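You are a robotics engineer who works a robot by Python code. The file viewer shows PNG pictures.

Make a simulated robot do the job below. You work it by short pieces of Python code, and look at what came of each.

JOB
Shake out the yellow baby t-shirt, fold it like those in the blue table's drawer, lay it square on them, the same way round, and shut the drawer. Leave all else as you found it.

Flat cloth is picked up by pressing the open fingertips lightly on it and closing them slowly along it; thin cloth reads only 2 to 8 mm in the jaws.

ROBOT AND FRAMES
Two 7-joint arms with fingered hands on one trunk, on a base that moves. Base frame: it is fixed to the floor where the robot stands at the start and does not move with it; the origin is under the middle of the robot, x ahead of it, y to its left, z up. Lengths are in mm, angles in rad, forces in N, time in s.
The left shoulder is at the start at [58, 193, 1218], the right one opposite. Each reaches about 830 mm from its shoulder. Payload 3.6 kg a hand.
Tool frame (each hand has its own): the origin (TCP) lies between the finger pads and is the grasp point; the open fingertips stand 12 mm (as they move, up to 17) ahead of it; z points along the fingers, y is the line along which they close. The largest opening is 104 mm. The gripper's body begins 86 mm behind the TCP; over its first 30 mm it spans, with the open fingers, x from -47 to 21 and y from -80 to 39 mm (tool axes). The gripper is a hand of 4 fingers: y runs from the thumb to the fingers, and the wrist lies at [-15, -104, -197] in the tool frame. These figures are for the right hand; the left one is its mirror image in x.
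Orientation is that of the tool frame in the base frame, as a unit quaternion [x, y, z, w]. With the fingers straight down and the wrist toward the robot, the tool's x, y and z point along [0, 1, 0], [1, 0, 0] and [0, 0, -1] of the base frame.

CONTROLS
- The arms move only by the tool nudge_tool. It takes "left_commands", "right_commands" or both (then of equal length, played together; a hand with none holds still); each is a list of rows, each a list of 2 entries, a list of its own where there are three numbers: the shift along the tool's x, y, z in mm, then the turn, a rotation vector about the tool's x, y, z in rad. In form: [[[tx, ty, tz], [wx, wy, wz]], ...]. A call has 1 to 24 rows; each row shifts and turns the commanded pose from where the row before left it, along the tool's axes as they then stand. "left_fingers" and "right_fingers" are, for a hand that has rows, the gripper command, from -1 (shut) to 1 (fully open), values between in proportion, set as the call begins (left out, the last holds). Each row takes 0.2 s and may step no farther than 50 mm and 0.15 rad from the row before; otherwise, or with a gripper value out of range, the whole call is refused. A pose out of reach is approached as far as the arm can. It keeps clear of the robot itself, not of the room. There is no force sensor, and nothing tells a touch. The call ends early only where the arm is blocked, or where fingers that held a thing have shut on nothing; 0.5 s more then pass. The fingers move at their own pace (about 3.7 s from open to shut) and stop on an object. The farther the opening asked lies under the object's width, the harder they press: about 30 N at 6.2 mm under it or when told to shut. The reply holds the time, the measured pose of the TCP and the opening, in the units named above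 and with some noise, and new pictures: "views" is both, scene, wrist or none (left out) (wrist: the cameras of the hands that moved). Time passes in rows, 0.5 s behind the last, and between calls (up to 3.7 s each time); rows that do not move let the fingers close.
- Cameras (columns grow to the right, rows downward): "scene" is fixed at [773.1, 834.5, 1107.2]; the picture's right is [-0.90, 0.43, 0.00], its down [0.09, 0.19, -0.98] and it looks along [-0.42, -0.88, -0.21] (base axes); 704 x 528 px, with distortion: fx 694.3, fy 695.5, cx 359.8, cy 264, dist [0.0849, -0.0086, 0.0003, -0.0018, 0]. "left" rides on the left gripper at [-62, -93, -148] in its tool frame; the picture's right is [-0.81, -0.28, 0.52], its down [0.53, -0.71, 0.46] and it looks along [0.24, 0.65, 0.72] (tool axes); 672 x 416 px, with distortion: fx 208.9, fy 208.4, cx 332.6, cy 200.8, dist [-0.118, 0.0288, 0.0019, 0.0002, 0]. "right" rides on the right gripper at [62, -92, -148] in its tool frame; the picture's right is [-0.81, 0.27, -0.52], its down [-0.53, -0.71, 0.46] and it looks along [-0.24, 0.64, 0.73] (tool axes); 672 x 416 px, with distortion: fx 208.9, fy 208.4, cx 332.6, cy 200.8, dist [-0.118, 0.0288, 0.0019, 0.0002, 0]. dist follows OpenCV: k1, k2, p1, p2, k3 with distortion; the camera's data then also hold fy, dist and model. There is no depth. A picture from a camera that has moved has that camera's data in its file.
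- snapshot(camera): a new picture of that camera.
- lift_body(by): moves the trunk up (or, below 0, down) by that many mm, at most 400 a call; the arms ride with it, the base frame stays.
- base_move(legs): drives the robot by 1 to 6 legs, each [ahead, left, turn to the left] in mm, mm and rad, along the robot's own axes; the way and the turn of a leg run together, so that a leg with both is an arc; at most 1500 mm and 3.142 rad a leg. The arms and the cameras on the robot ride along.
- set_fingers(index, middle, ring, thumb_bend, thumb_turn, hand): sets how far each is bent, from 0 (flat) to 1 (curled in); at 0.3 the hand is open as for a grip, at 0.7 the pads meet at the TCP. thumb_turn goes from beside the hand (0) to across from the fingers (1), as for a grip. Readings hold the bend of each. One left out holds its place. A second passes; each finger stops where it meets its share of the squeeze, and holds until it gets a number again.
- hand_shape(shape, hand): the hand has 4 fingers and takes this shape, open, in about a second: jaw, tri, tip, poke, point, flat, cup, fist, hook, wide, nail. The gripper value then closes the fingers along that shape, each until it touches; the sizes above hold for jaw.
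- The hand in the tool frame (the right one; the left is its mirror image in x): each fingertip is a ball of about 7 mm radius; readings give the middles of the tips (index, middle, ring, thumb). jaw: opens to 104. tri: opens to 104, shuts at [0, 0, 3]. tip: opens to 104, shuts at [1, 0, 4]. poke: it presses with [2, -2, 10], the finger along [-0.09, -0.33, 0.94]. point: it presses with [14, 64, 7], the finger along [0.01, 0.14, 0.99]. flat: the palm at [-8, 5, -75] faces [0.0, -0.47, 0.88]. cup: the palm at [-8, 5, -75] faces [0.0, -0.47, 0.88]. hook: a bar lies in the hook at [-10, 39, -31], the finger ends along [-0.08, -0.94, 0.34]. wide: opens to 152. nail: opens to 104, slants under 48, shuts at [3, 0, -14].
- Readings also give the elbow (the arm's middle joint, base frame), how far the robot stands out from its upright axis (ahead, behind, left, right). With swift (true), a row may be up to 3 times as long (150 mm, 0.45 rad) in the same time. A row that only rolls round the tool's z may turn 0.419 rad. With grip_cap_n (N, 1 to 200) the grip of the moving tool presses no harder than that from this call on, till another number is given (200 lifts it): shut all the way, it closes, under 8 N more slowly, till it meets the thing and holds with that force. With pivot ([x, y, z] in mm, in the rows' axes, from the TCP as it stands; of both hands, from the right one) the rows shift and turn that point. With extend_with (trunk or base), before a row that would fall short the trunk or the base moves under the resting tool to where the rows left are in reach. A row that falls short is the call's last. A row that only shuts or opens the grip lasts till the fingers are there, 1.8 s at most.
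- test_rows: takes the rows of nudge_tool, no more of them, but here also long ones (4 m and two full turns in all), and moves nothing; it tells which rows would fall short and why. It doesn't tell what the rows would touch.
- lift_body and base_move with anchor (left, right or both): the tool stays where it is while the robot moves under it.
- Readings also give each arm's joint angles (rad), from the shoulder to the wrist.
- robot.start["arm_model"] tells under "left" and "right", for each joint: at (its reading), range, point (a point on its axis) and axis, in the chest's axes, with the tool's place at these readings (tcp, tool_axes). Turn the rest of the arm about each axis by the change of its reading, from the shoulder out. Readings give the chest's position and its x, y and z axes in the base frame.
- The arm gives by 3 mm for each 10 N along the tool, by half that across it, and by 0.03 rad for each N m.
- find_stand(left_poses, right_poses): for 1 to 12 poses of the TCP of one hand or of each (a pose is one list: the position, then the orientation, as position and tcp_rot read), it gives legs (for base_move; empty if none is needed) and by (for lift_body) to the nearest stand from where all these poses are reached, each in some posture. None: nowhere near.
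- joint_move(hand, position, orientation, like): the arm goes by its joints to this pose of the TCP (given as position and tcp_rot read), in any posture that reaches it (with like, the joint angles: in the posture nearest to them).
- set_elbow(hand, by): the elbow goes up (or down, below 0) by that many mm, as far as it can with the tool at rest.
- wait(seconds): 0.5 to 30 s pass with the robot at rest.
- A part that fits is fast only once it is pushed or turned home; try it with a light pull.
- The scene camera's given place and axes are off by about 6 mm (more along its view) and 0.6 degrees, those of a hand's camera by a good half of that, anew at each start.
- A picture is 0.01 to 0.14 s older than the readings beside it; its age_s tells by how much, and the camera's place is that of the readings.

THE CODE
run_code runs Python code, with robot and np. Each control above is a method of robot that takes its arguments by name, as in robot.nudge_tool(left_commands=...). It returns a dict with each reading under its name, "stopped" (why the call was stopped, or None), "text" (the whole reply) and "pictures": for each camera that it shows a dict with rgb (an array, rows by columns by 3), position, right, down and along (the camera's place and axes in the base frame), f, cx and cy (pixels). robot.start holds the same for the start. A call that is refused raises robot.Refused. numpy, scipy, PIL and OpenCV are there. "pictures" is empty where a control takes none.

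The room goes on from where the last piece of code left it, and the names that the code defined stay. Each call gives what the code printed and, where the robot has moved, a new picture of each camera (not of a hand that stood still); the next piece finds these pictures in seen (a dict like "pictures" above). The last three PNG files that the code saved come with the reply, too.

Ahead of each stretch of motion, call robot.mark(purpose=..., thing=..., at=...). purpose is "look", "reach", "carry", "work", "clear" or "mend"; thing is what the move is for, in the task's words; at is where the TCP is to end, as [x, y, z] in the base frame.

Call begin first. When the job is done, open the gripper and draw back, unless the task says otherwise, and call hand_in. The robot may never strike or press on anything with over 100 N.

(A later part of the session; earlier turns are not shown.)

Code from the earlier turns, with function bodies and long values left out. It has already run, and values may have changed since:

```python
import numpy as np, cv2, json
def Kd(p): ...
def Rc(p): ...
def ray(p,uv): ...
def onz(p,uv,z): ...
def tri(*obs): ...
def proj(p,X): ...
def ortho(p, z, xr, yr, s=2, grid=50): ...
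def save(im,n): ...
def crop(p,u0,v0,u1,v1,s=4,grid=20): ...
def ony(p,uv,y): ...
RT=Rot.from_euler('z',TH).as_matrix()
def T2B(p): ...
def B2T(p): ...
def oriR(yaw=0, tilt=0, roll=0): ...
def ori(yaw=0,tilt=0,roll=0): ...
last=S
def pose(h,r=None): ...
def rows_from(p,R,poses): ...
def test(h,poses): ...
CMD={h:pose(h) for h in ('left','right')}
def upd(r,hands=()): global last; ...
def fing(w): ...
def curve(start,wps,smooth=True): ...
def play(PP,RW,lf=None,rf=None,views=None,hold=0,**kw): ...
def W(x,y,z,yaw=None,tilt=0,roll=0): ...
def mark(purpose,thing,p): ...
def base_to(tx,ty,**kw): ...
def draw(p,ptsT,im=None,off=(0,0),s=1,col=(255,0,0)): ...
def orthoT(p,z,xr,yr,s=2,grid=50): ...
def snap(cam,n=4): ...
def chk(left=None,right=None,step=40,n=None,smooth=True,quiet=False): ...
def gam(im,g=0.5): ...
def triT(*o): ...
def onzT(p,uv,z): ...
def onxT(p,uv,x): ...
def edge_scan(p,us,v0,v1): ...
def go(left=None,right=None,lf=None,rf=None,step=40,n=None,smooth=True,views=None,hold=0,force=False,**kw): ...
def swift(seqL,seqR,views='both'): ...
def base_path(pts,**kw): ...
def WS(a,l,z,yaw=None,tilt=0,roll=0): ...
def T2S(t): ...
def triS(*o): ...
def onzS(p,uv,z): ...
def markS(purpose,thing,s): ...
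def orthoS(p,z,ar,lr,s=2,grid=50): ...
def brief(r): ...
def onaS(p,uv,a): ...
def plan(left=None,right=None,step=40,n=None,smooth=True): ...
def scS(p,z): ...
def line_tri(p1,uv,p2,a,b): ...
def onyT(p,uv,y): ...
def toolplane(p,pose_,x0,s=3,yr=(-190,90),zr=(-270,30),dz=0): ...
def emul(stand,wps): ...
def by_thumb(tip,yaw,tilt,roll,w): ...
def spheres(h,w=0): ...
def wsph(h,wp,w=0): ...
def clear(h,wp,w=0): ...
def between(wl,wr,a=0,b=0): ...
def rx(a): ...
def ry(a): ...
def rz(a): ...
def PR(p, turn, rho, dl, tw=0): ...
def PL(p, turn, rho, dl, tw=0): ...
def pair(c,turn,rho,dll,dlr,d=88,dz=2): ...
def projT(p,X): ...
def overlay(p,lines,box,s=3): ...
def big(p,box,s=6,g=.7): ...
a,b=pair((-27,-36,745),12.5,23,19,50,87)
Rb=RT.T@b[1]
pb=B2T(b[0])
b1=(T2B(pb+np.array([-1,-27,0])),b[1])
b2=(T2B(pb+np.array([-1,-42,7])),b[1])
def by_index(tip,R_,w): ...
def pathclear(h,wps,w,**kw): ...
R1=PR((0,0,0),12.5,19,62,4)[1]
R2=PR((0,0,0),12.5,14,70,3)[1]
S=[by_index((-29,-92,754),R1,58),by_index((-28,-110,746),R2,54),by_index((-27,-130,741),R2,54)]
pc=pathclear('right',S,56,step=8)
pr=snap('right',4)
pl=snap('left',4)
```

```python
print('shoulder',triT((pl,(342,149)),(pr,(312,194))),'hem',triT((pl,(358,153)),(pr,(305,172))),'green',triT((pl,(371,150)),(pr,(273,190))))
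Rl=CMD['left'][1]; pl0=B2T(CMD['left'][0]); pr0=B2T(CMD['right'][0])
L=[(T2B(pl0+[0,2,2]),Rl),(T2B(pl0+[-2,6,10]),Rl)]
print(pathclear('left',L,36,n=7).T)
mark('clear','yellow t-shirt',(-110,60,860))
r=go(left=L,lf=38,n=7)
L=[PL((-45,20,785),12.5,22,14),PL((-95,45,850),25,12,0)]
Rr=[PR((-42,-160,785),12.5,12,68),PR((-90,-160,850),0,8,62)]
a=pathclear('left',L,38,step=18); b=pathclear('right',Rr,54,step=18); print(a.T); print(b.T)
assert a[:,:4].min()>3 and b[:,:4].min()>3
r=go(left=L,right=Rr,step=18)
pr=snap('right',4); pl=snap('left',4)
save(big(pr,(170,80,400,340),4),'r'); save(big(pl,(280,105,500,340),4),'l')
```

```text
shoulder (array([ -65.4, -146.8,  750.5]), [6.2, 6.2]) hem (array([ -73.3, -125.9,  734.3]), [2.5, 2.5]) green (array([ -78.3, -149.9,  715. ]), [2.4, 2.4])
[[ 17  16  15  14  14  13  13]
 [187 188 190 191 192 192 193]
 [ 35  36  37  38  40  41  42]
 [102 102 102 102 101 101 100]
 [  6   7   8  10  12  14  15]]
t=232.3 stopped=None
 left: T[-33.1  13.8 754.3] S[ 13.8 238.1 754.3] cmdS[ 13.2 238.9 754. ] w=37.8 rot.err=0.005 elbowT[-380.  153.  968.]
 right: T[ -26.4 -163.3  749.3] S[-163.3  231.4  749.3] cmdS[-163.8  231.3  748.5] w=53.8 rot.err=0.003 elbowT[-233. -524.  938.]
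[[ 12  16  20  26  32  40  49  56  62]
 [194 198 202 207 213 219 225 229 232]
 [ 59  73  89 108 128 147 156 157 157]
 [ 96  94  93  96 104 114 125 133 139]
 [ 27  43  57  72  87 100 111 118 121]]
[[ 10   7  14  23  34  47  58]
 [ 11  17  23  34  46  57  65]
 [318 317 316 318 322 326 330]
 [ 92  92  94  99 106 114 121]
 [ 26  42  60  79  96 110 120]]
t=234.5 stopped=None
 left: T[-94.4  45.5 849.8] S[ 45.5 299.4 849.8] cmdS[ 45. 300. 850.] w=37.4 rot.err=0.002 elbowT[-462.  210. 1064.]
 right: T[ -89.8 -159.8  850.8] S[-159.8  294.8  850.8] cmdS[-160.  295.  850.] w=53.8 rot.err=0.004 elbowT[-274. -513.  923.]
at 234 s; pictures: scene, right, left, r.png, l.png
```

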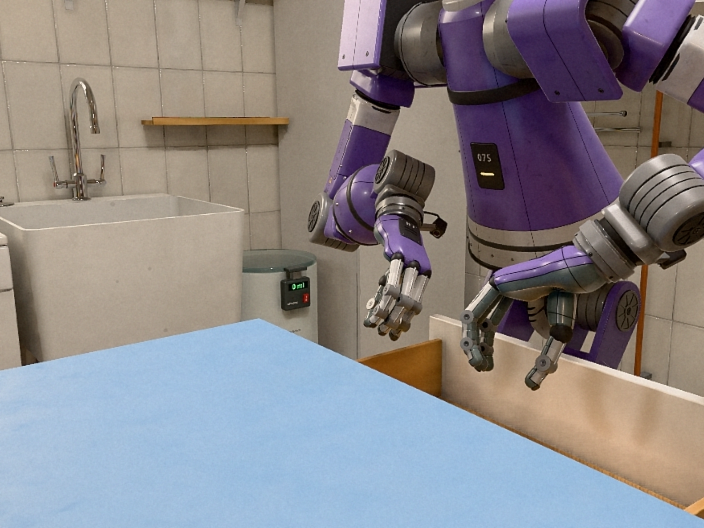

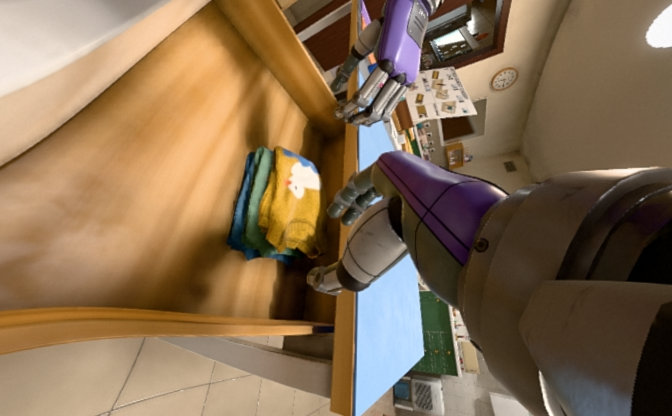

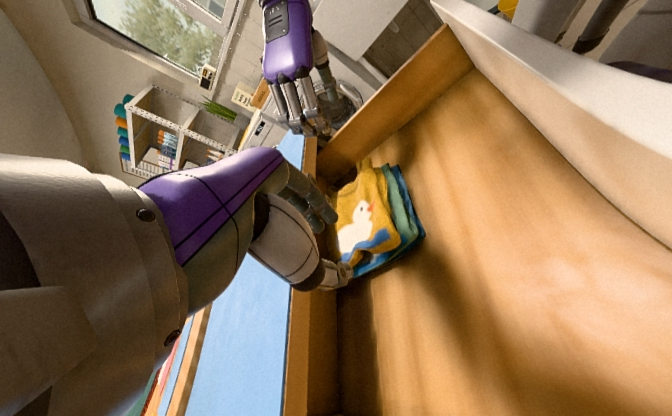

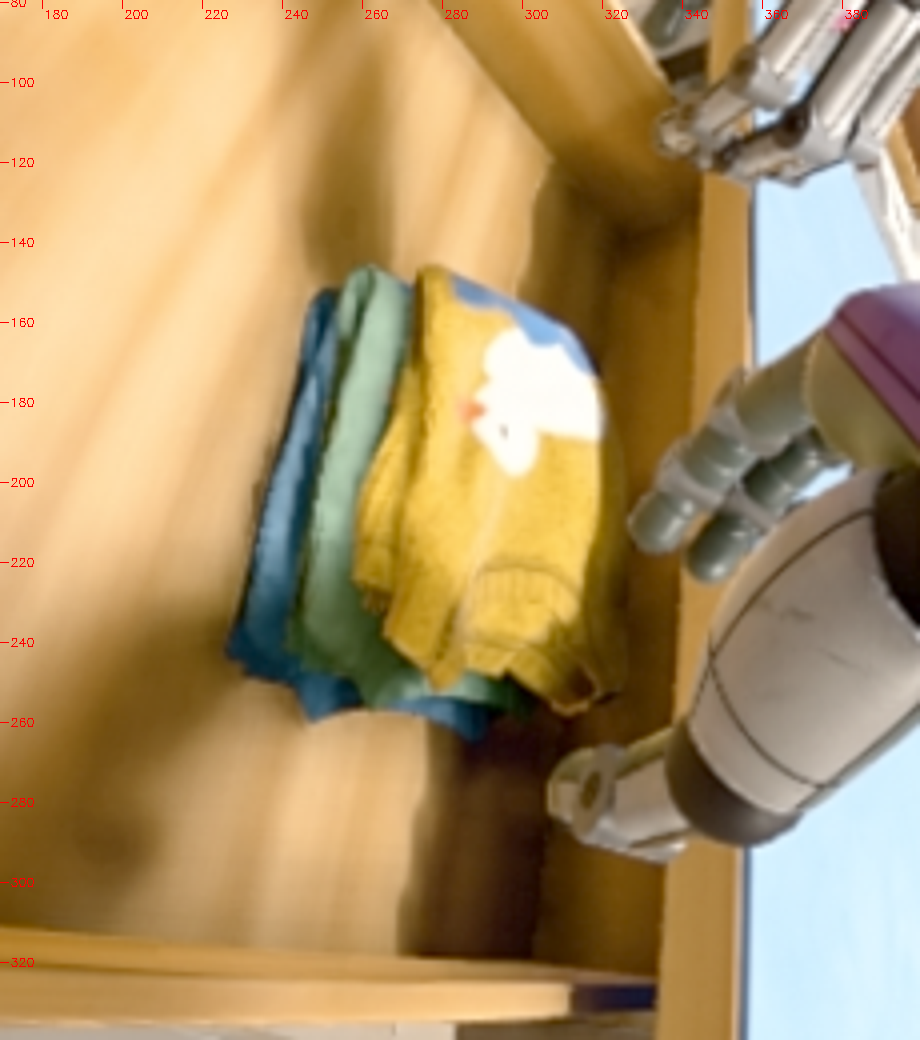

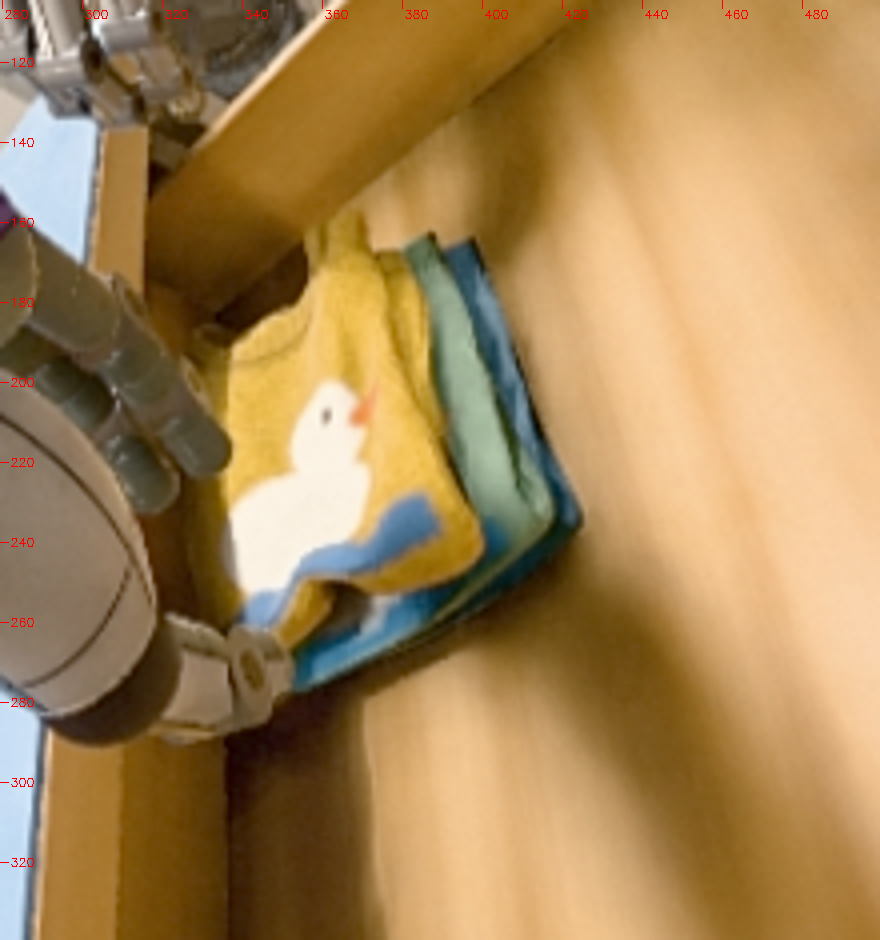

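```python
pr=snap('right',8); pl=snap('left',8)
print('eye',triT((pl,(361,208.3)),(pr,(295.5,187.3))))
print('beak',triT((pl,(369.5,207.5)),(pr,(287.5,182))))
print('blue near end',triT((pl,(387,232)),(pr,(283,151))))
print('fold near corner',triT((pl,(399,240)),(pr,(276,147))))
print('shoulder near',triT((pl,(369,158)),(pr,(265.5,238))))
print('neck near',triT((pl,(357,161)),(pr,(279,252))))
print('neck far',triT((pl,(330,186)),(pr,(313,258))))
print('collar bottom',triT((pl,(348,194)),(pr,(298,220))))
print('hem near',triT((pl,(380,167)),(pr,(258.5,224))))
print('green fold corner',triT((pl,(417,231)),(pr,(260,147))),'green hem',triT((pl,(387,163)),(pr,(242,241))))
def g2(p):
    q=dict(p); q['rgb']=(255*(p['rgb']/255.)**.65).astype(np.uint8); return q
save(orthoT(g2(pr),745,(-140,110),(-200,80),3),'r'); save(orthoT(g2(pl),745,(-140,110),(-200,80),3),'l')
```

```text
eye (array([-42.7, -50.6, 753.7]), [1.9, 1.9])
beak (array([-55.5, -47.6, 748.2]), [2.2, 2.2])
blue near end (array([-75.5,  -0.4, 743.7]), [1.7, 1.7])
fold near corner (array([-81.1,   9.8, 729.7]), [0.7, 0.7])
shoulder near (array([ -70.8, -140.7,  748.3]), [3.0, 3.0])
neck near (array([ -46.1, -151.2,  751.5]), [3.6, 3.6])
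neck far (array([  28.9, -139.5,  754. ]), [5.4, 5.4])
collar bottom (array([-17.5, -94. , 751. ]), [4.8, 4.8])
hem near (array([ -77.3, -122.4,  734.2]), [1.3, 1.3])
green fold corner (array([-100.2,    0.4,  714.8]), [0.6, 0.6]) green hem (array([ -79. , -143.7,  712.5]), [1.4, 1.4])
at 234 s; pictures: r.png, l.png
```

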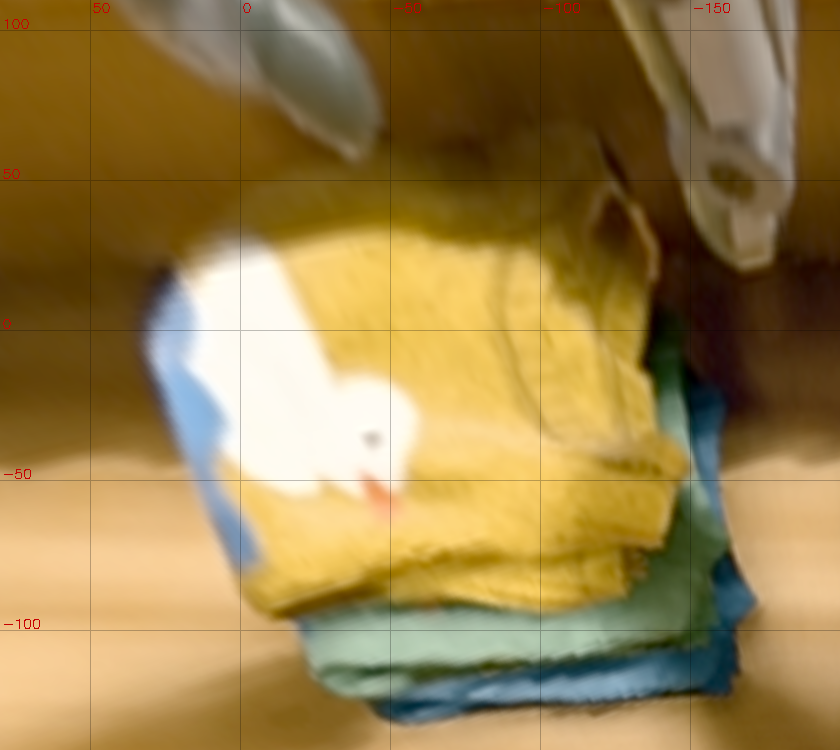

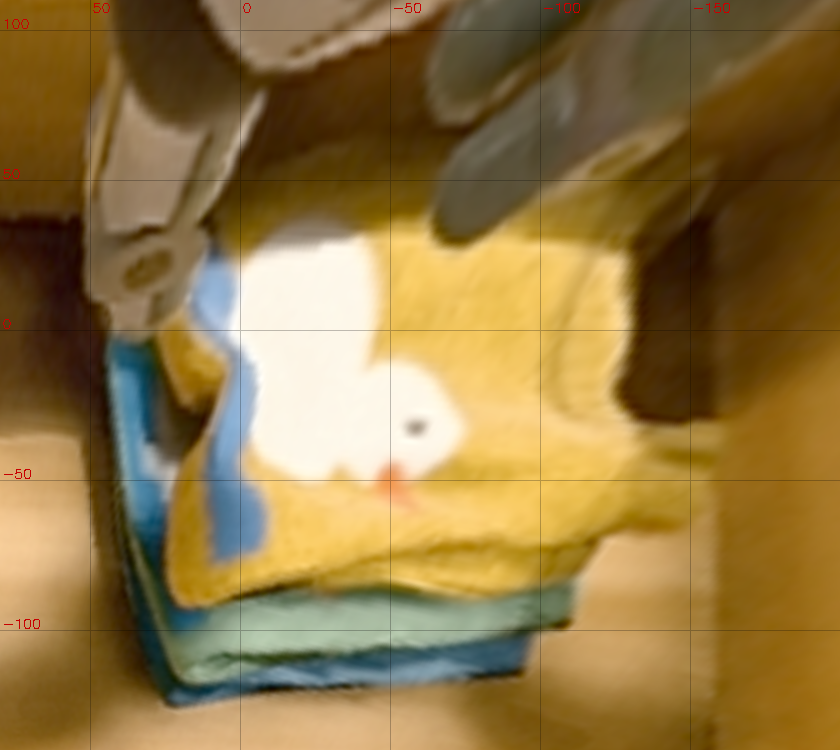

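```python
L=[W(-72,10,820,-25,10,4),W(-50,-10,775,3,9,0),W(-43,-13,741,5,9,0)]
Rr=[PR((-100,-205,880),-5,6,62),PR((-108,-232,895),-10,4,62),PR((-110,-240,900),-12,4,62)]
a=pathclear('left',L,22,step=16); print(a.T)
L2=[W(-52,-10,741.5,5,8,0)]
print(clear('left',L2[0],38))
PP,RW=plan(left=L,right=Rr,step=16); print([between(x,y,25,54) for x,y in zip(PP['left'],PP['right'])])
print(chk(left=L+L2,right=Rr+Rr[-1:]))
# pushing poses from this stand
for y,yaw,tilt in ((110,0,60),(130,-20,60),(160,-30,60),(160,-45,60),(200,-30,65)):
    print(y,yaw,tilt,chk(left=[W(-120,40,880,0,15,0),W(-330,y,880,yaw,35,0),W(-330,y,750,yaw,tilt,0),W(2,y,750,yaw,tilt,0)],quiet=True))
```

```text
[[ 62  61  60  58  56  53  50  46  43  39  35  31  28  25  23  20  16  11   8   6   5   4   1   0   5   3]
 [234 233 231 230 228 226 224 222 220 218 216 214 212 210 208 206 204 202 200 198 190 181 172 164 155 146]
 [165 167 168 170 172 174 177 179 181 184 187 190 193 194 194 194 194 194 193 192 191 190 190 190 189 189]
 [139 139 139 139 138 138 138 137 137 136 136 136 136 137 137 136 136 135 135 134 129 125 120 113 104  97]
 [120 120 120 118 117 115 112 110 107 104 100  97  93  90  86  82  78  73  68  62  56  49  42  32  20   9]]
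{'top': (9, 13), 'rwall': (150, 9), 'lwall': (186, 24), 'front': (95, 8), 'stack': (8, 3)}
[83, 83, 84, 85, 87, 89, 91, 94, 98, 102, 105, 109, 112, 116, 120, 124, 122, 114, 107, 100, 94, 88, 84, 85, 88, 93]
13 rows: ['right hand would fall short: row 8, 9, 10, 11, 12 (row 8: joint 4 at its end (1 is at the shoulder); short by 10.0 mm and 0.017 rad; the last pose is in reach with the trunk moved by 50.0 mm; with extend_with the robot looks for a place from which the rows are in reach)']
False
37 rows: ['left hand would fall short: row 7, 8, 9, 10, 11, 12 (row 7: joint 4 at its end (1 is at the shoulder); short by 4.0 mm and 0.087 rad; another posture of the arm reaches the last pose; with extend_with the robot looks for a place from which the rows are in reach)']
110 0 60 False
38 rows: ['left hand would fall short: row 7, 8, 9, 10, 11 (row 7: joint 4 at its end (1 is at the shoulder); short by 7.0 mm and 0.157 rad; another posture of the arm reaches the last pose; with extend_with the robot looks for a place from which the rows are in reach)']
130 -20 60 False
39 rows: ['left hand would fall short: row 7, 8, 9, 10 (row 7: joint 4 at its end (1 is at the shoulder); short by 6.0 mm and 0.157 rad; another posture of the arm reaches the last pose; with extend_with the robot looks for a place from which the rows are in reach)']
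160 -30 60 False
39 rows: ['left hand would fall short: row 7, 8, 9, 10, 16, 17, 24 (row 7: joint 4 at its end (1 is at the shoulder); short by 6.0 mm and 0.157 rad; the last pose is in reach with the trunk moved by -100.0 mm; with extend_with the robot looks for a place from which the rows are in reach)']
160 -45 60 False
40 rows: ['left hand would fall short: row 7, 8, 9, 10, 16, 17, 18, 19, 24 (row 7: joint 4 at its end (1 is at the shoulder); short by 6.0 mm and 0.157 rad; the last pose is in reach with the trunk moved by -100.0 mm; with extend_with the robot looks for a place from which the rows are in reach)']
200 -30 65 False
at 234 s; pictures: scene
```

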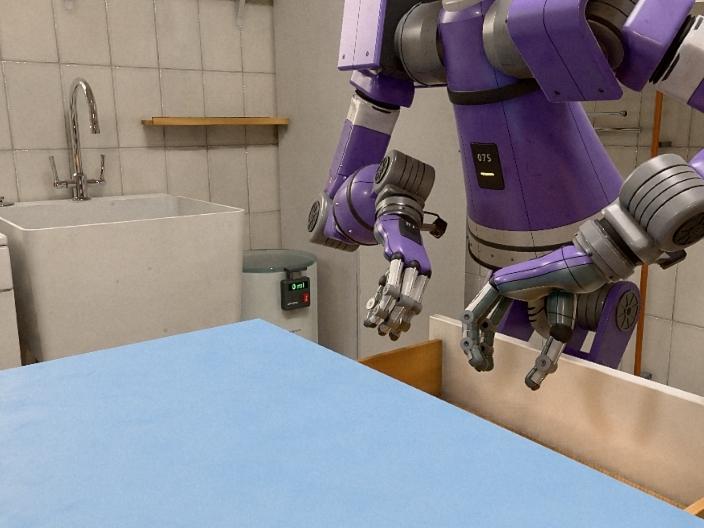

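```python
L=[W(-80,10,820,-25,10,4),W(-60,-10,778,3,10,0),W(-45,-13,741,5,10,0)]
L2=[W(-53,-10,741.5,5,8,0)]
a=pathclear('left',L,22,step=16); print(a[:,0])
PP,RW=plan(left=L,step=16); bt=[between(x,CMD['right'],25,54) for x in PP['left']]; print(bt)
Rr=None
if min(bt)<25:
    Rr=[PR((-89,-175,853),0,8,60),PR((-88,-190,857),0,8,58),PR((-87,-200,860),0,8,56)]
    PP,RW=plan(left=L,right=Rr,step=16); bt=[between(x,y,25,54) for x,y in zip(PP['left'],PP['right'])]; print(bt)
assert a[:,0].min()>=4 and min(bt)>=25
mark('work','yellow t-shirt',(-53,-10,741.5))
r=go(left=L,right=Rr,lf=20,step=16)
r=go(left=L2,lf=38,n=4,smooth=False)
pr=snap('right',4); pl=snap('left',4)
save(big(pr,(190,90,400,300),4),'r'); save(big(pl,(220,125,460,360),4),'l')
```

```text
[63 62 61 60 58 56 53 50 47 44 41 38 35 33 31 29 26 23 20 19 17 16 13  9  6  9  6]
[81, 80, 78, 77, 75, 74, 73, 72, 72, 72, 73, 74, 75, 76, 77, 76, 75, 73, 70, 59, 49, 40, 32, 27, 27, 26, 26]
t=240.8 stopped=None
 left: T[-44.9 -13.  744. ] S[-13.  249.9 744. ] cmdS[-13. 250. 741.] w=20.3 rot.err=0.004 elbowT[-471.    1.  936.]
 right: T[ -90.1 -160.   850.2] S[-160.   295.1  850.2] cmdS[-160.  295.  850.] w=53.8 rot.err=0.004 elbowT[-274. -513.  923.]
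t=242.1 stopped=None
 left: T[-52.7  -9.7 742. ] S[ -9.7 257.7 742. ] cmdS[-10.  258.  741.5] w=35.1 rot.err=0.001 elbowT[-470.   35.  942.]
 right: T[ -89.5 -160.   850.4] S[-160.   294.5  850.4] cmdS[-160.  295.  850.] w=53.8 rot.err=0.004 elbowT[-274. -513.  923.]
at 243 s; pictures: scene, left, r.png, l.png
```

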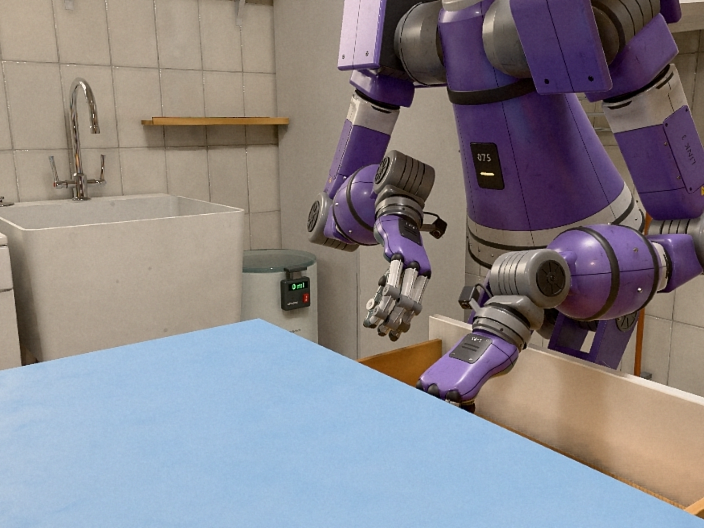

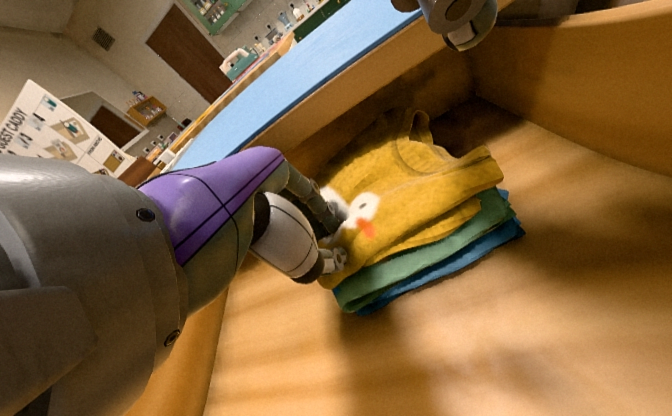

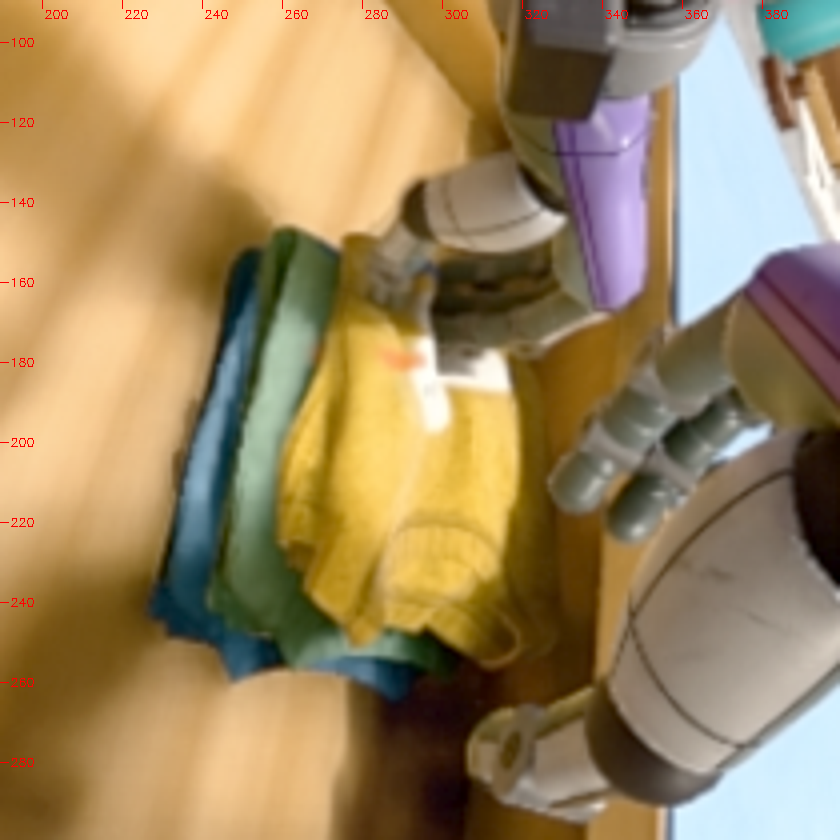

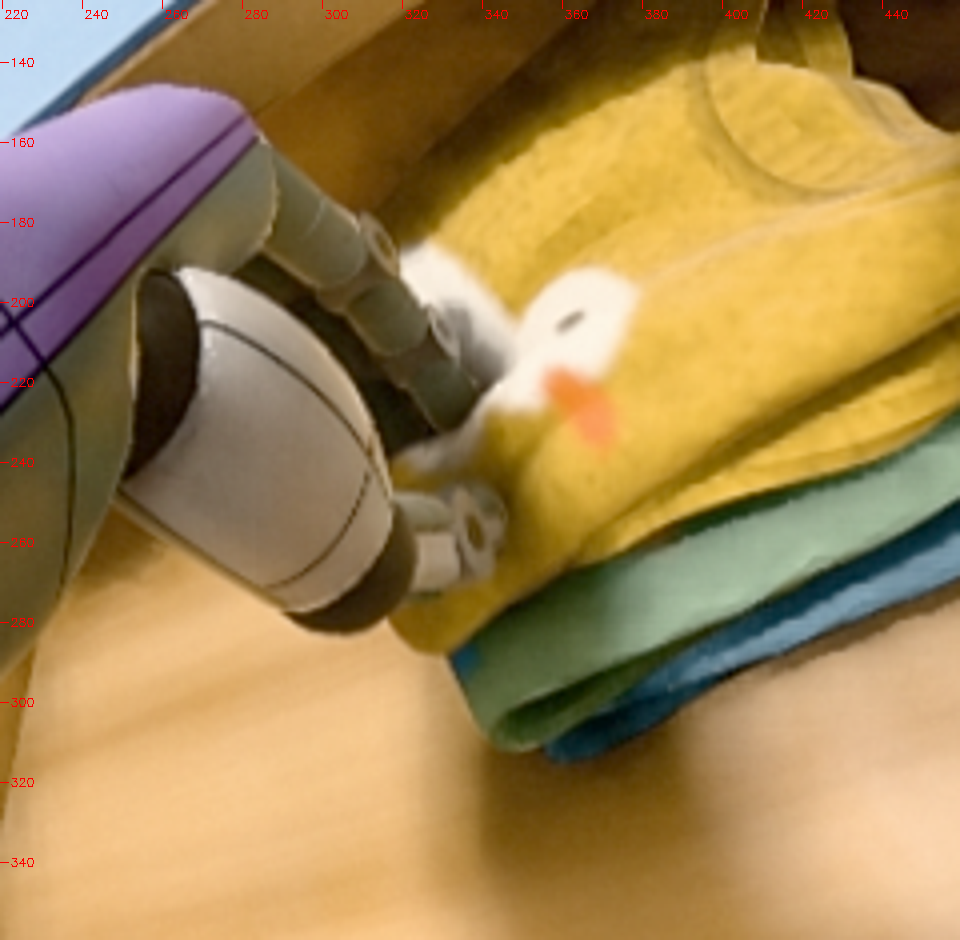

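```python
L=[W(-60,-8,775,5,9,0),W(-105,20,835,0,12,0)]
a=pathclear('left',L,38,step=20); print(a.T)
PP,RW=plan(left=L,step=20); print([between(x,CMD['right'],38,54) for x in PP['left']])
mark('clear','yellow t-shirt',(-105,20,835))
r=go(left=L,step=20)
pr=snap('right',8); pl=snap('left',8)
save(big(pr,(210,130,350,280),6),'r'); save(big(pl,(300,160,500,340),5),'l')
save(orthoT(g2(pl),748,(-140,110),(-200,80),3),'o')
```

```text
[[  6   6  15  31  50  63]
 [159 171 188 207 224 236]
 [186 186 186 183 180 178]
 [104 116 126 130 132 129]
 [ 23  41  60  78  94 106]]
[27, 24, 36, 56, 79, 97]
6 rows: ['left hand would fall short: row 6 (row 6: joint 4 at its end (1 is at the shoulder); short by 9.0 mm and 0.0 rad; the last pose is in reach with the trunk moved by 50.0 mm; with extend_with the robot looks for a place from which the rows are in reach)']
Traceback (most recent call last):
  File "code104", line 6, in <module>
    r=go(left=L,step=20)
  File "code23", line 4, in go
    if not force and not chk(left,right,step,n,smooth,True): raise RuntimeError('path would fall short; nothing moved')
                                                             ^^^^^^^^^^^^^^^^^^^^^^^^^^^^^^^^^^^^^^^^^^^^^^^^^^^^^^^^^^
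RuntimeError: path would fall short; nothing moved
at 243 s; pictures: scene
```

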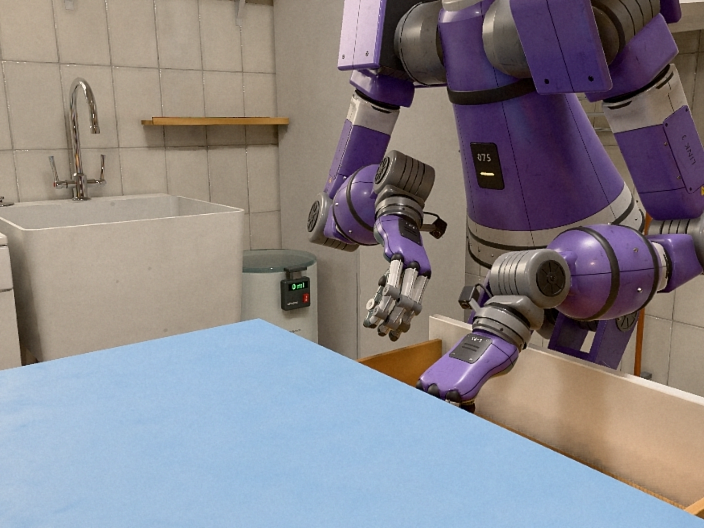

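```python
L=[W(-60,-8,775,5,11,0),W(-75,25,838,-5,28,0)]
a=pathclear('left',L,38,step=20); print(a.T)
mark('clear','yellow t-shirt',(-75,25,838))
r=go(left=L,step=20)
pr=snap('right',8); pl=snap('left',8)
save(big(pr,(210,130,350,280),6),'r'); save(big(pl,(300,180,520,370),5),'l')
save(orthoT(g2(pl),748,(-140,110),(-200,80),3),'o')
```

```text
[[  7   7  14  26  32  39  44]
 [158 167 179 193 206 218 227]
 [186 186 187 187 186 183 179]
 [100 108 109 110 110 109 106]
 [ 22  39  54  69  82  91  96]]
t=244.8 stopped=None
 left: T[-74.5  25.4 838.3] S[ 25.4 279.5 838.3] cmdS[ 25. 280. 838.] w=37.8 rot.err=0.003 elbowT[-538.  104. 1020.]
 right: T[ -89.5 -160.   850.3] S[-160.   294.5  850.3] cmdS[-160.  295.  850.] w=53.8 rot.err=0.004 elbowT[-274. -513.  923.]
at 245 s; pictures: scene, left, r.png, l.png, o.png
```

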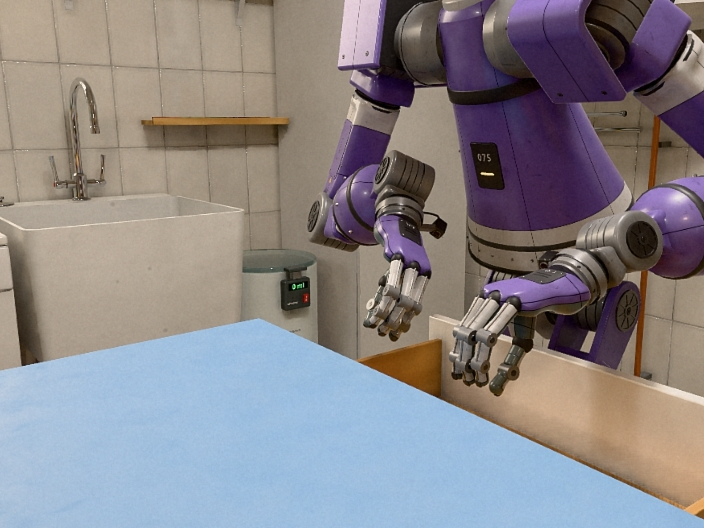

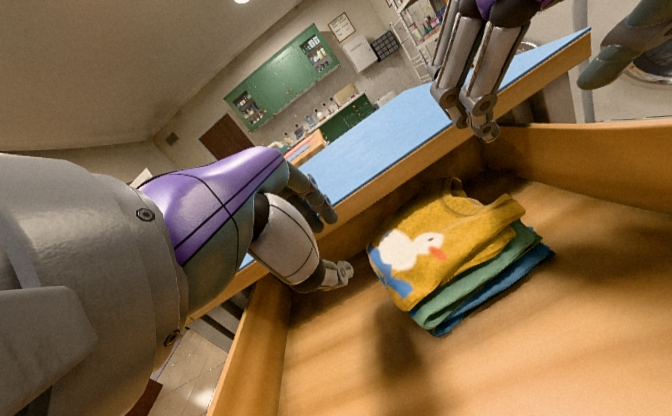

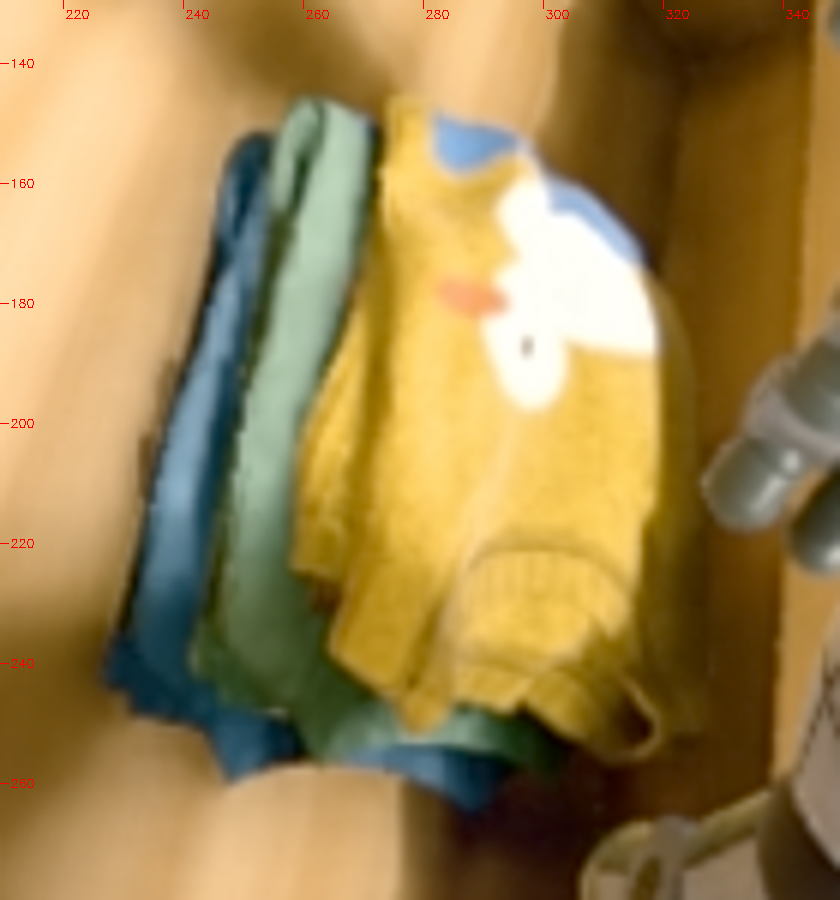

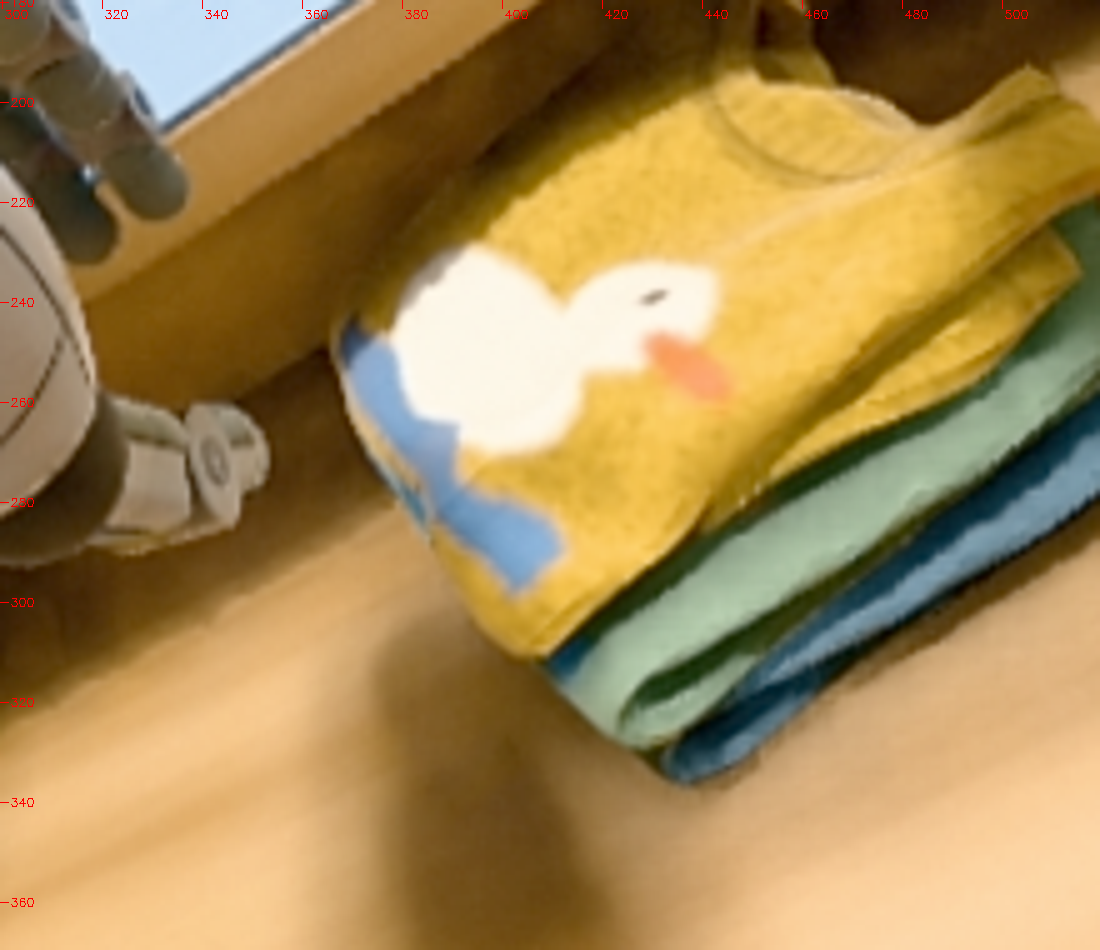

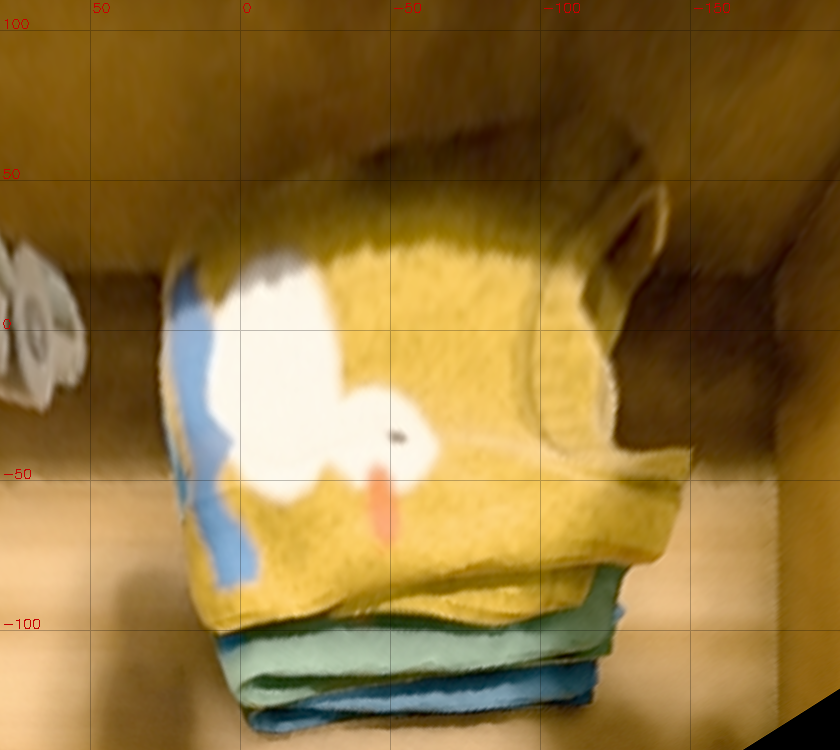

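```python
print('eye',triT((pl,(430.5,239)),(pr,(297.3,187))))
print('fold near corner',triT((pl,(405,310)),(pr,(275,146))))
print('shoulder near',triT((pl,(525,212)),(pr,(264.5,237.5))))
print('neck near',triT((pl,(505,193)),(pr,(280,251))))
print('neck far',triT((pl,(453,177)),(pr,(319,252))))
print('green fold corner',triT((pl,(426,328)),(pr,(261,146))))
print('blue fold corner',triT((pl,(436,336)),(pr,(252,151.5))))
print('far fold corner',onzT(pl,(367,243),735),onzT(pl,(367,243),742))
# way to shut the drawer from a stand further back
for sx in (-620,-650):
    for yaw,tilt,y in ((0,62,70),(0,62,-4),(10,62,-4),(0,45,-4)):
        wps=[W(-350,y,850,yaw,35,0),W(-365,y,790,yaw,tilt,0),W(-345,y,750,yaw,tilt,0),W(2,y,750,yaw,tilt,0)]
        print(sx,yaw,tilt,y,chk(left=emul((sx,-228,0),wps),quiet=True))
print(last['stands out'])
```

```text
eye (array([-43.9, -51.3, 755.3]), [0.1, 0.1])
fold near corner (array([-80.8,  14.3, 724.2]), [0.2, 0.2])
shoulder near (array([ -74.1, -140.6,  745.3]), [0.1, 0.1])
neck near (array([ -43.5, -148.8,  748.1]), [2.1, 2.1])
neck far (array([  24.2, -131.3,  761.4]), [0.9, 0.9])
green fold corner (array([-99.2,   4.7, 711.7]), [2.0, 2.0])
blue fold corner (array([-99.2,   1.8, 691.5]), [2.4, 2.4])
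far fold corner [ 45.8  23.2 735. ] [ 35.7  21.5 742. ]
-620 0 62 70 True
-620 0 62 -4 True
-620 10 62 -4 True
-620 0 45 -4 True
16 rows: ['left hand would fall short: row 16 (row 16: the arm is stretched; short by 4.0 mm and 0.0 rad; the last pose is in reach with the trunk moved by -50.0 mm; with extend_with the robot looks for a place from which the rows are in reach)']
-650 0 62 70 False
-650 0 62 -4 True
-650 10 62 -4 True
-650 0 45 -4 True
[360.0, 260.0, 400.0, 360.0]
at 245 s; pictures: scene
```

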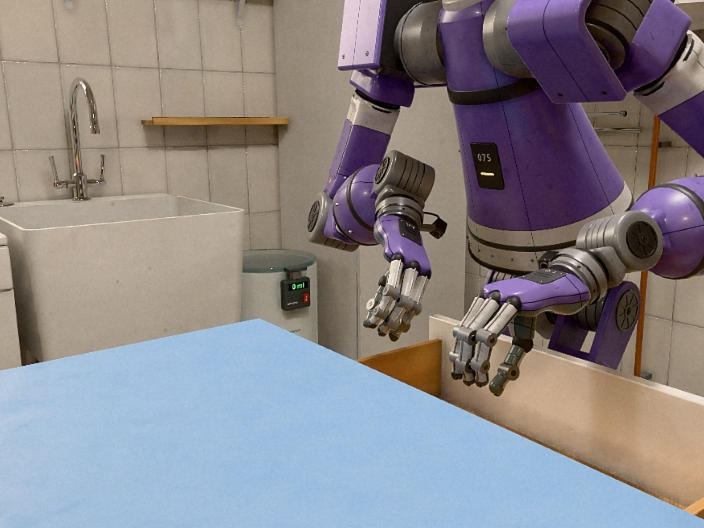

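```python
def LP(x): return W(x,84,738,0,66,0)
wps=[W(-338,55,838,0,40,0),W(-350,80,785,0,60,0),W(-325,84,742,0,66,0),LP(-312)]
for sx in (-610,-600):
    print(sx,chk(left=emul((sx,-228,0),wps+[LP(6)]),quiet=True))
print([clear('left',q,10)['front'] for q in wps], clear('left',LP(2))['top'])
sx=-605
assert chk(left=emul((sx,-228,0),wps+[LP(6)]),quiet=True)
mark('reach','drawer',(-312,84,738))
r=base_to(sx,-228)
for h in ('left','right'): print(h,B2T(pose(h)[0]).round(1),B2T(CMD[h][0]).round(1))
a=pathclear('left',wps,24,step=24); print(a[:,3])
```

```text
14 rows: ['left hand would fall short: row 14 (row 14: the arm is stretched; short by 10.0 mm and 0.0 rad; the last pose is in reach with the trunk moved by -50.0 mm; with extend_with the robot looks for a place from which the rows are in reach)']
-610 False
-600 True
[(45, 0), (40, 0), (16, 0), (3, 0)] (14, 12)
14 rows: ['left hand would fall short: row 14 (row 14: the arm is stretched; short by 6.0 mm and 0.0 rad; the last pose is in reach with the trunk moved by -50.0 mm; with extend_with the robot looks for a place from which the rows are in reach)']
Traceback (most recent call last):
  File "code107", line 8, in <module>
    assert chk(left=emul((sx,-228,0),wps+[LP(6)]),quiet=True)
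           ~~~^^^^^^^^^^^^^^^^^^^^^^^^^^^^^^^^^^^^^^^^^^^^^^^
AssertionError
at 245 s; pictures: scene
```

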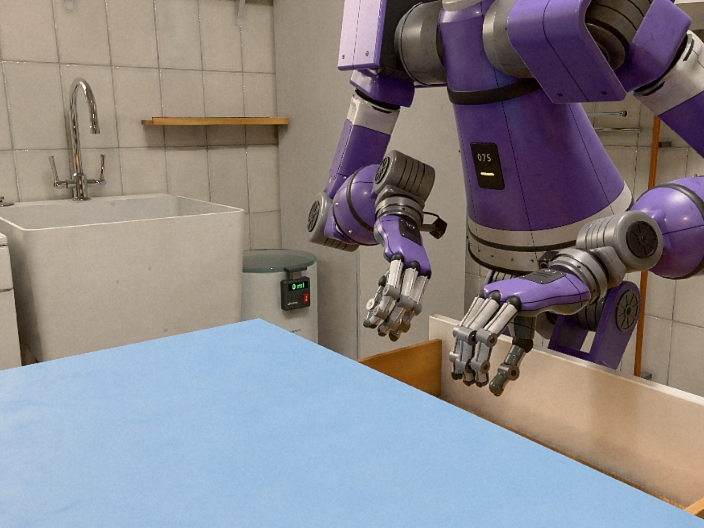

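```python
ok=None
for sx,sy in ((-580,-228),(-580,-200),(-595,-180),(-610,-150)):
    wps=[W(-335,25+(sy+228)*.5+30,842,0,42,0),W(-350,82,785,0,60,0),W(-325,84,742,0,66,0),LP(-312)]
    g=chk(left=emul((sx,sy,0),wps+[LP(15)]),quiet=True); print(sx,sy,g)
    if g: ok=(sx,sy); break
assert ok
mark('reach','drawer',(-312,84,738))
r=base_to(*ok)
for h in ('left','right'): print(h,B2T(pose(h)[0]).round(1),B2T(CMD[h][0]).round(1))
a=pathclear('left',wps,24,step=24); print(a[:,3])
```

```text
-580 -228 True
None [-78.6, -88.1, 0.2] [-574.716 -225.235    0.   ]
left [-258.1   22.8  838.1] [-258.1   22.8  838.1]
right [-274.3 -162.1  850.4] [-274.3 -162.1  850.4]
[18 28 43 49 45 38 36 28 15  0]
at 247 s; pictures: scene, right, left
```

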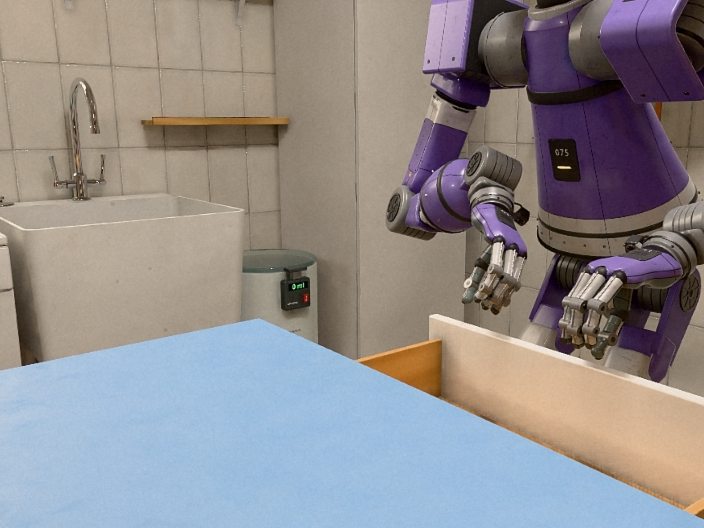

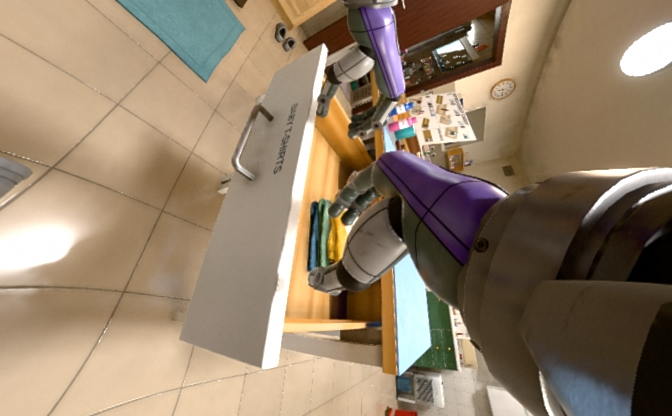

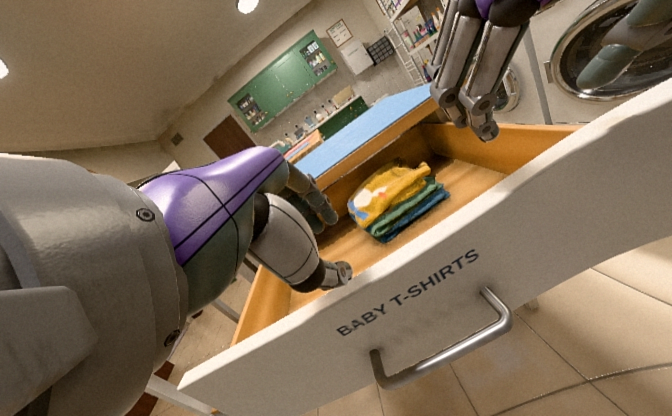

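```python
pr=snap('right',4); pl=snap('left',4)
print('posts',triT((pl,(486,290)),(pr,(253,178))),triT((pl,(375,352)),(pr,(270,119))))
wps=[W(-335,55,842,0,42,0),W(-350,86,785,0,60,0),W(-327,88,742,0,66,0),W(-310,88,738,0,66,0)]
def LP(x): return W(x,88,738,0,66,0)
assert chk(left=wps+[LP(12)],quiet=True)
r=go(left=wps,lf=0,step=22)
mark('work','drawer',(1,88,738))
r=go(left=[LP(-300),LP(-285),LP(-255)],n=3,smooth=False) if False else None
xs=[-304,-296,-284,-267,-245,-220,-195,-170,-145,-120,-96,-74,-56,-42,-32,-25]
rows=rows_from(*CMD['left'],[LP(x) for x in xs])
r=robot.nudge_tool(left_commands=rows); CMD['left']=LP(xs[-1]); last=r
print(r['stopped'],B2T(pose('left',r)[0]).round(1),r['left_fingertips'])
pr=snap('right',4); pl=snap('left',4)
save(big(pl,(250,120,620,400),3),'l')
```

```text
posts (array([-287.3,  -65.4,  724.1]), [2.6, 2.6]) (array([-285.7,   59.8,  717.5]), [0.6, 0.6])
t=249.4 stopped=None
 left: T[-309.5   88.2  737.9] S[ 88.2 514.5 737.9] cmdS[ 88. 515. 738.] w=0.0 rot.err=0.003 elbowT[-684.   38.  960.]
 right: T[-274.2 -162.2  850.3] S[-162.2  479.2  850.3] cmdS[-162.1  479.3  850.4] w=53.8 rot.err=0.000 elbowT[-461. -514.  924.]
None [-25.1  87.8 738.5] [[-6.5, 1.4, 4.4], [11.0, 2.1, 3.4], [27.7, 4.7, 0.3], [1.0, -6.6, 1.9]]
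at 253 s; pictures: scene, left, l.png
```

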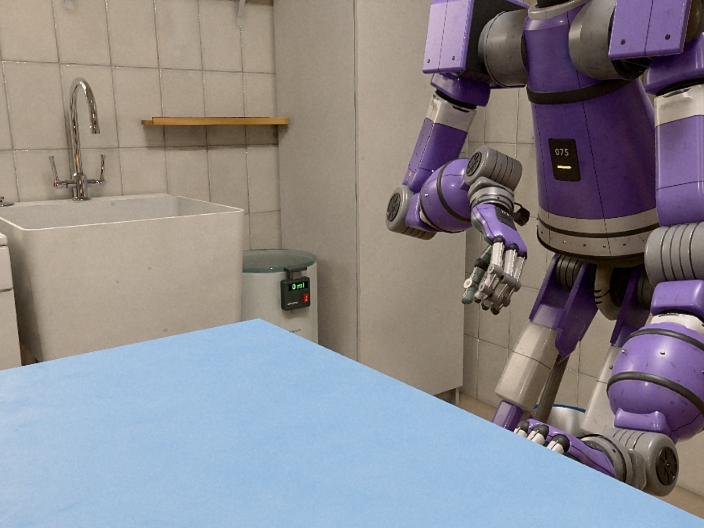

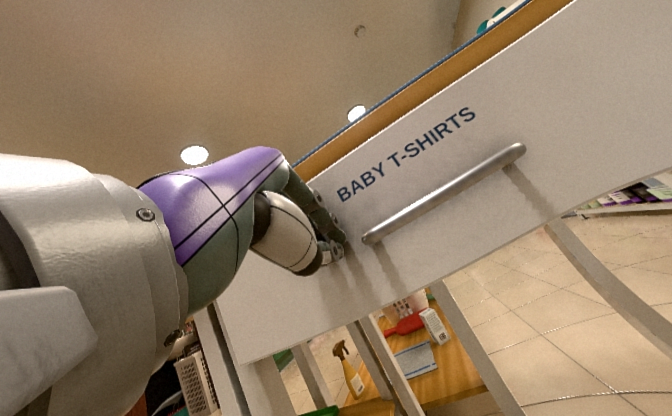

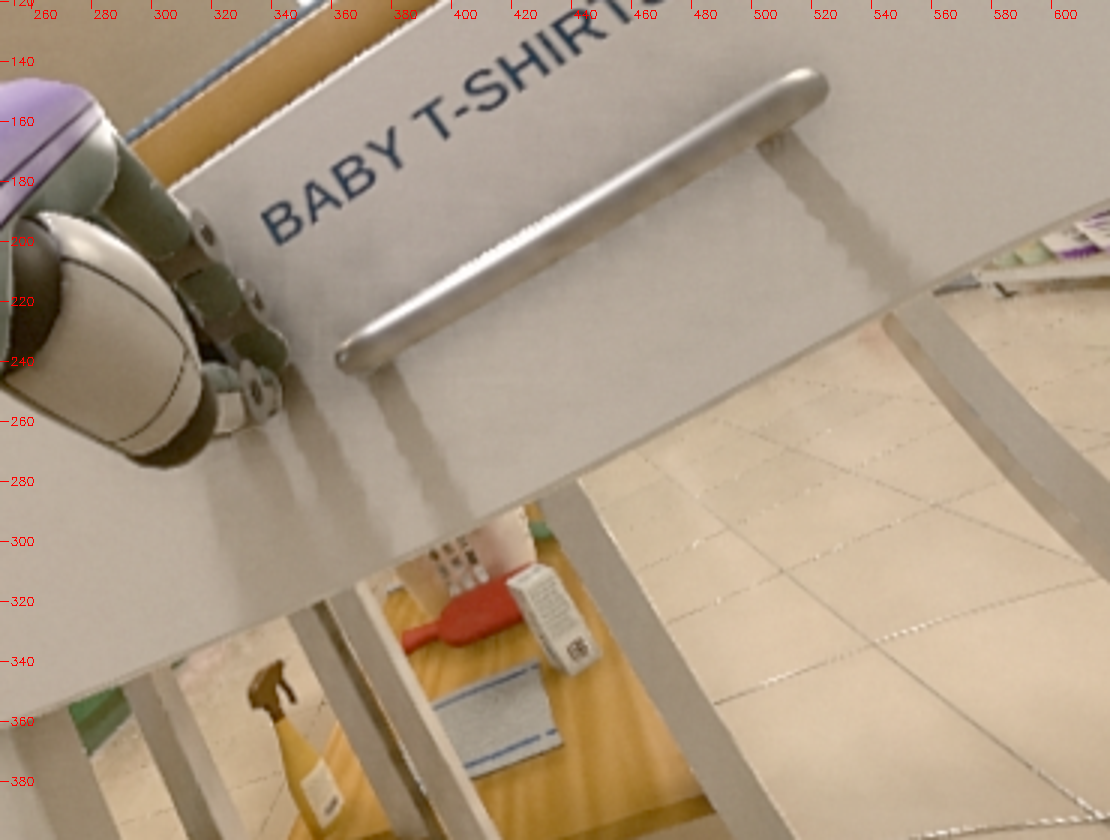

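```python
def push(xs):
    global last
    r=robot.nudge_tool(left_commands=rows_from(*CMD['left'],[LP(x) for x in xs])); CMD['left']=LP(xs[-1]); last=r
    p_=B2T(pose('left',r)[0]); print(xs[-1],r['stopped'],p_.round(1),'lag',round(xs[-1]-p_[0],1),r['left_fingertips']); return xs[-1]-p_[0]
lag=push([-18,-11,-6,-2,1,3])
x=3
while lag<1.8 and x<12:
    x+=3; lag=push([x])
pr=snap('right',4); pl=snap('left',4)
save(big(pr,(150,60,420,400),3),'r')
```

```text
3 None [ -0.   87.7 738.9] lag 3.0 [[-6.1, 0.9, 3.8], [11.0, 2.1, 3.4], [27.7, 4.7, 0.3], [0.8, -7.6, 2.1]]
at 254 s; pictures: scene, left, r.png
```

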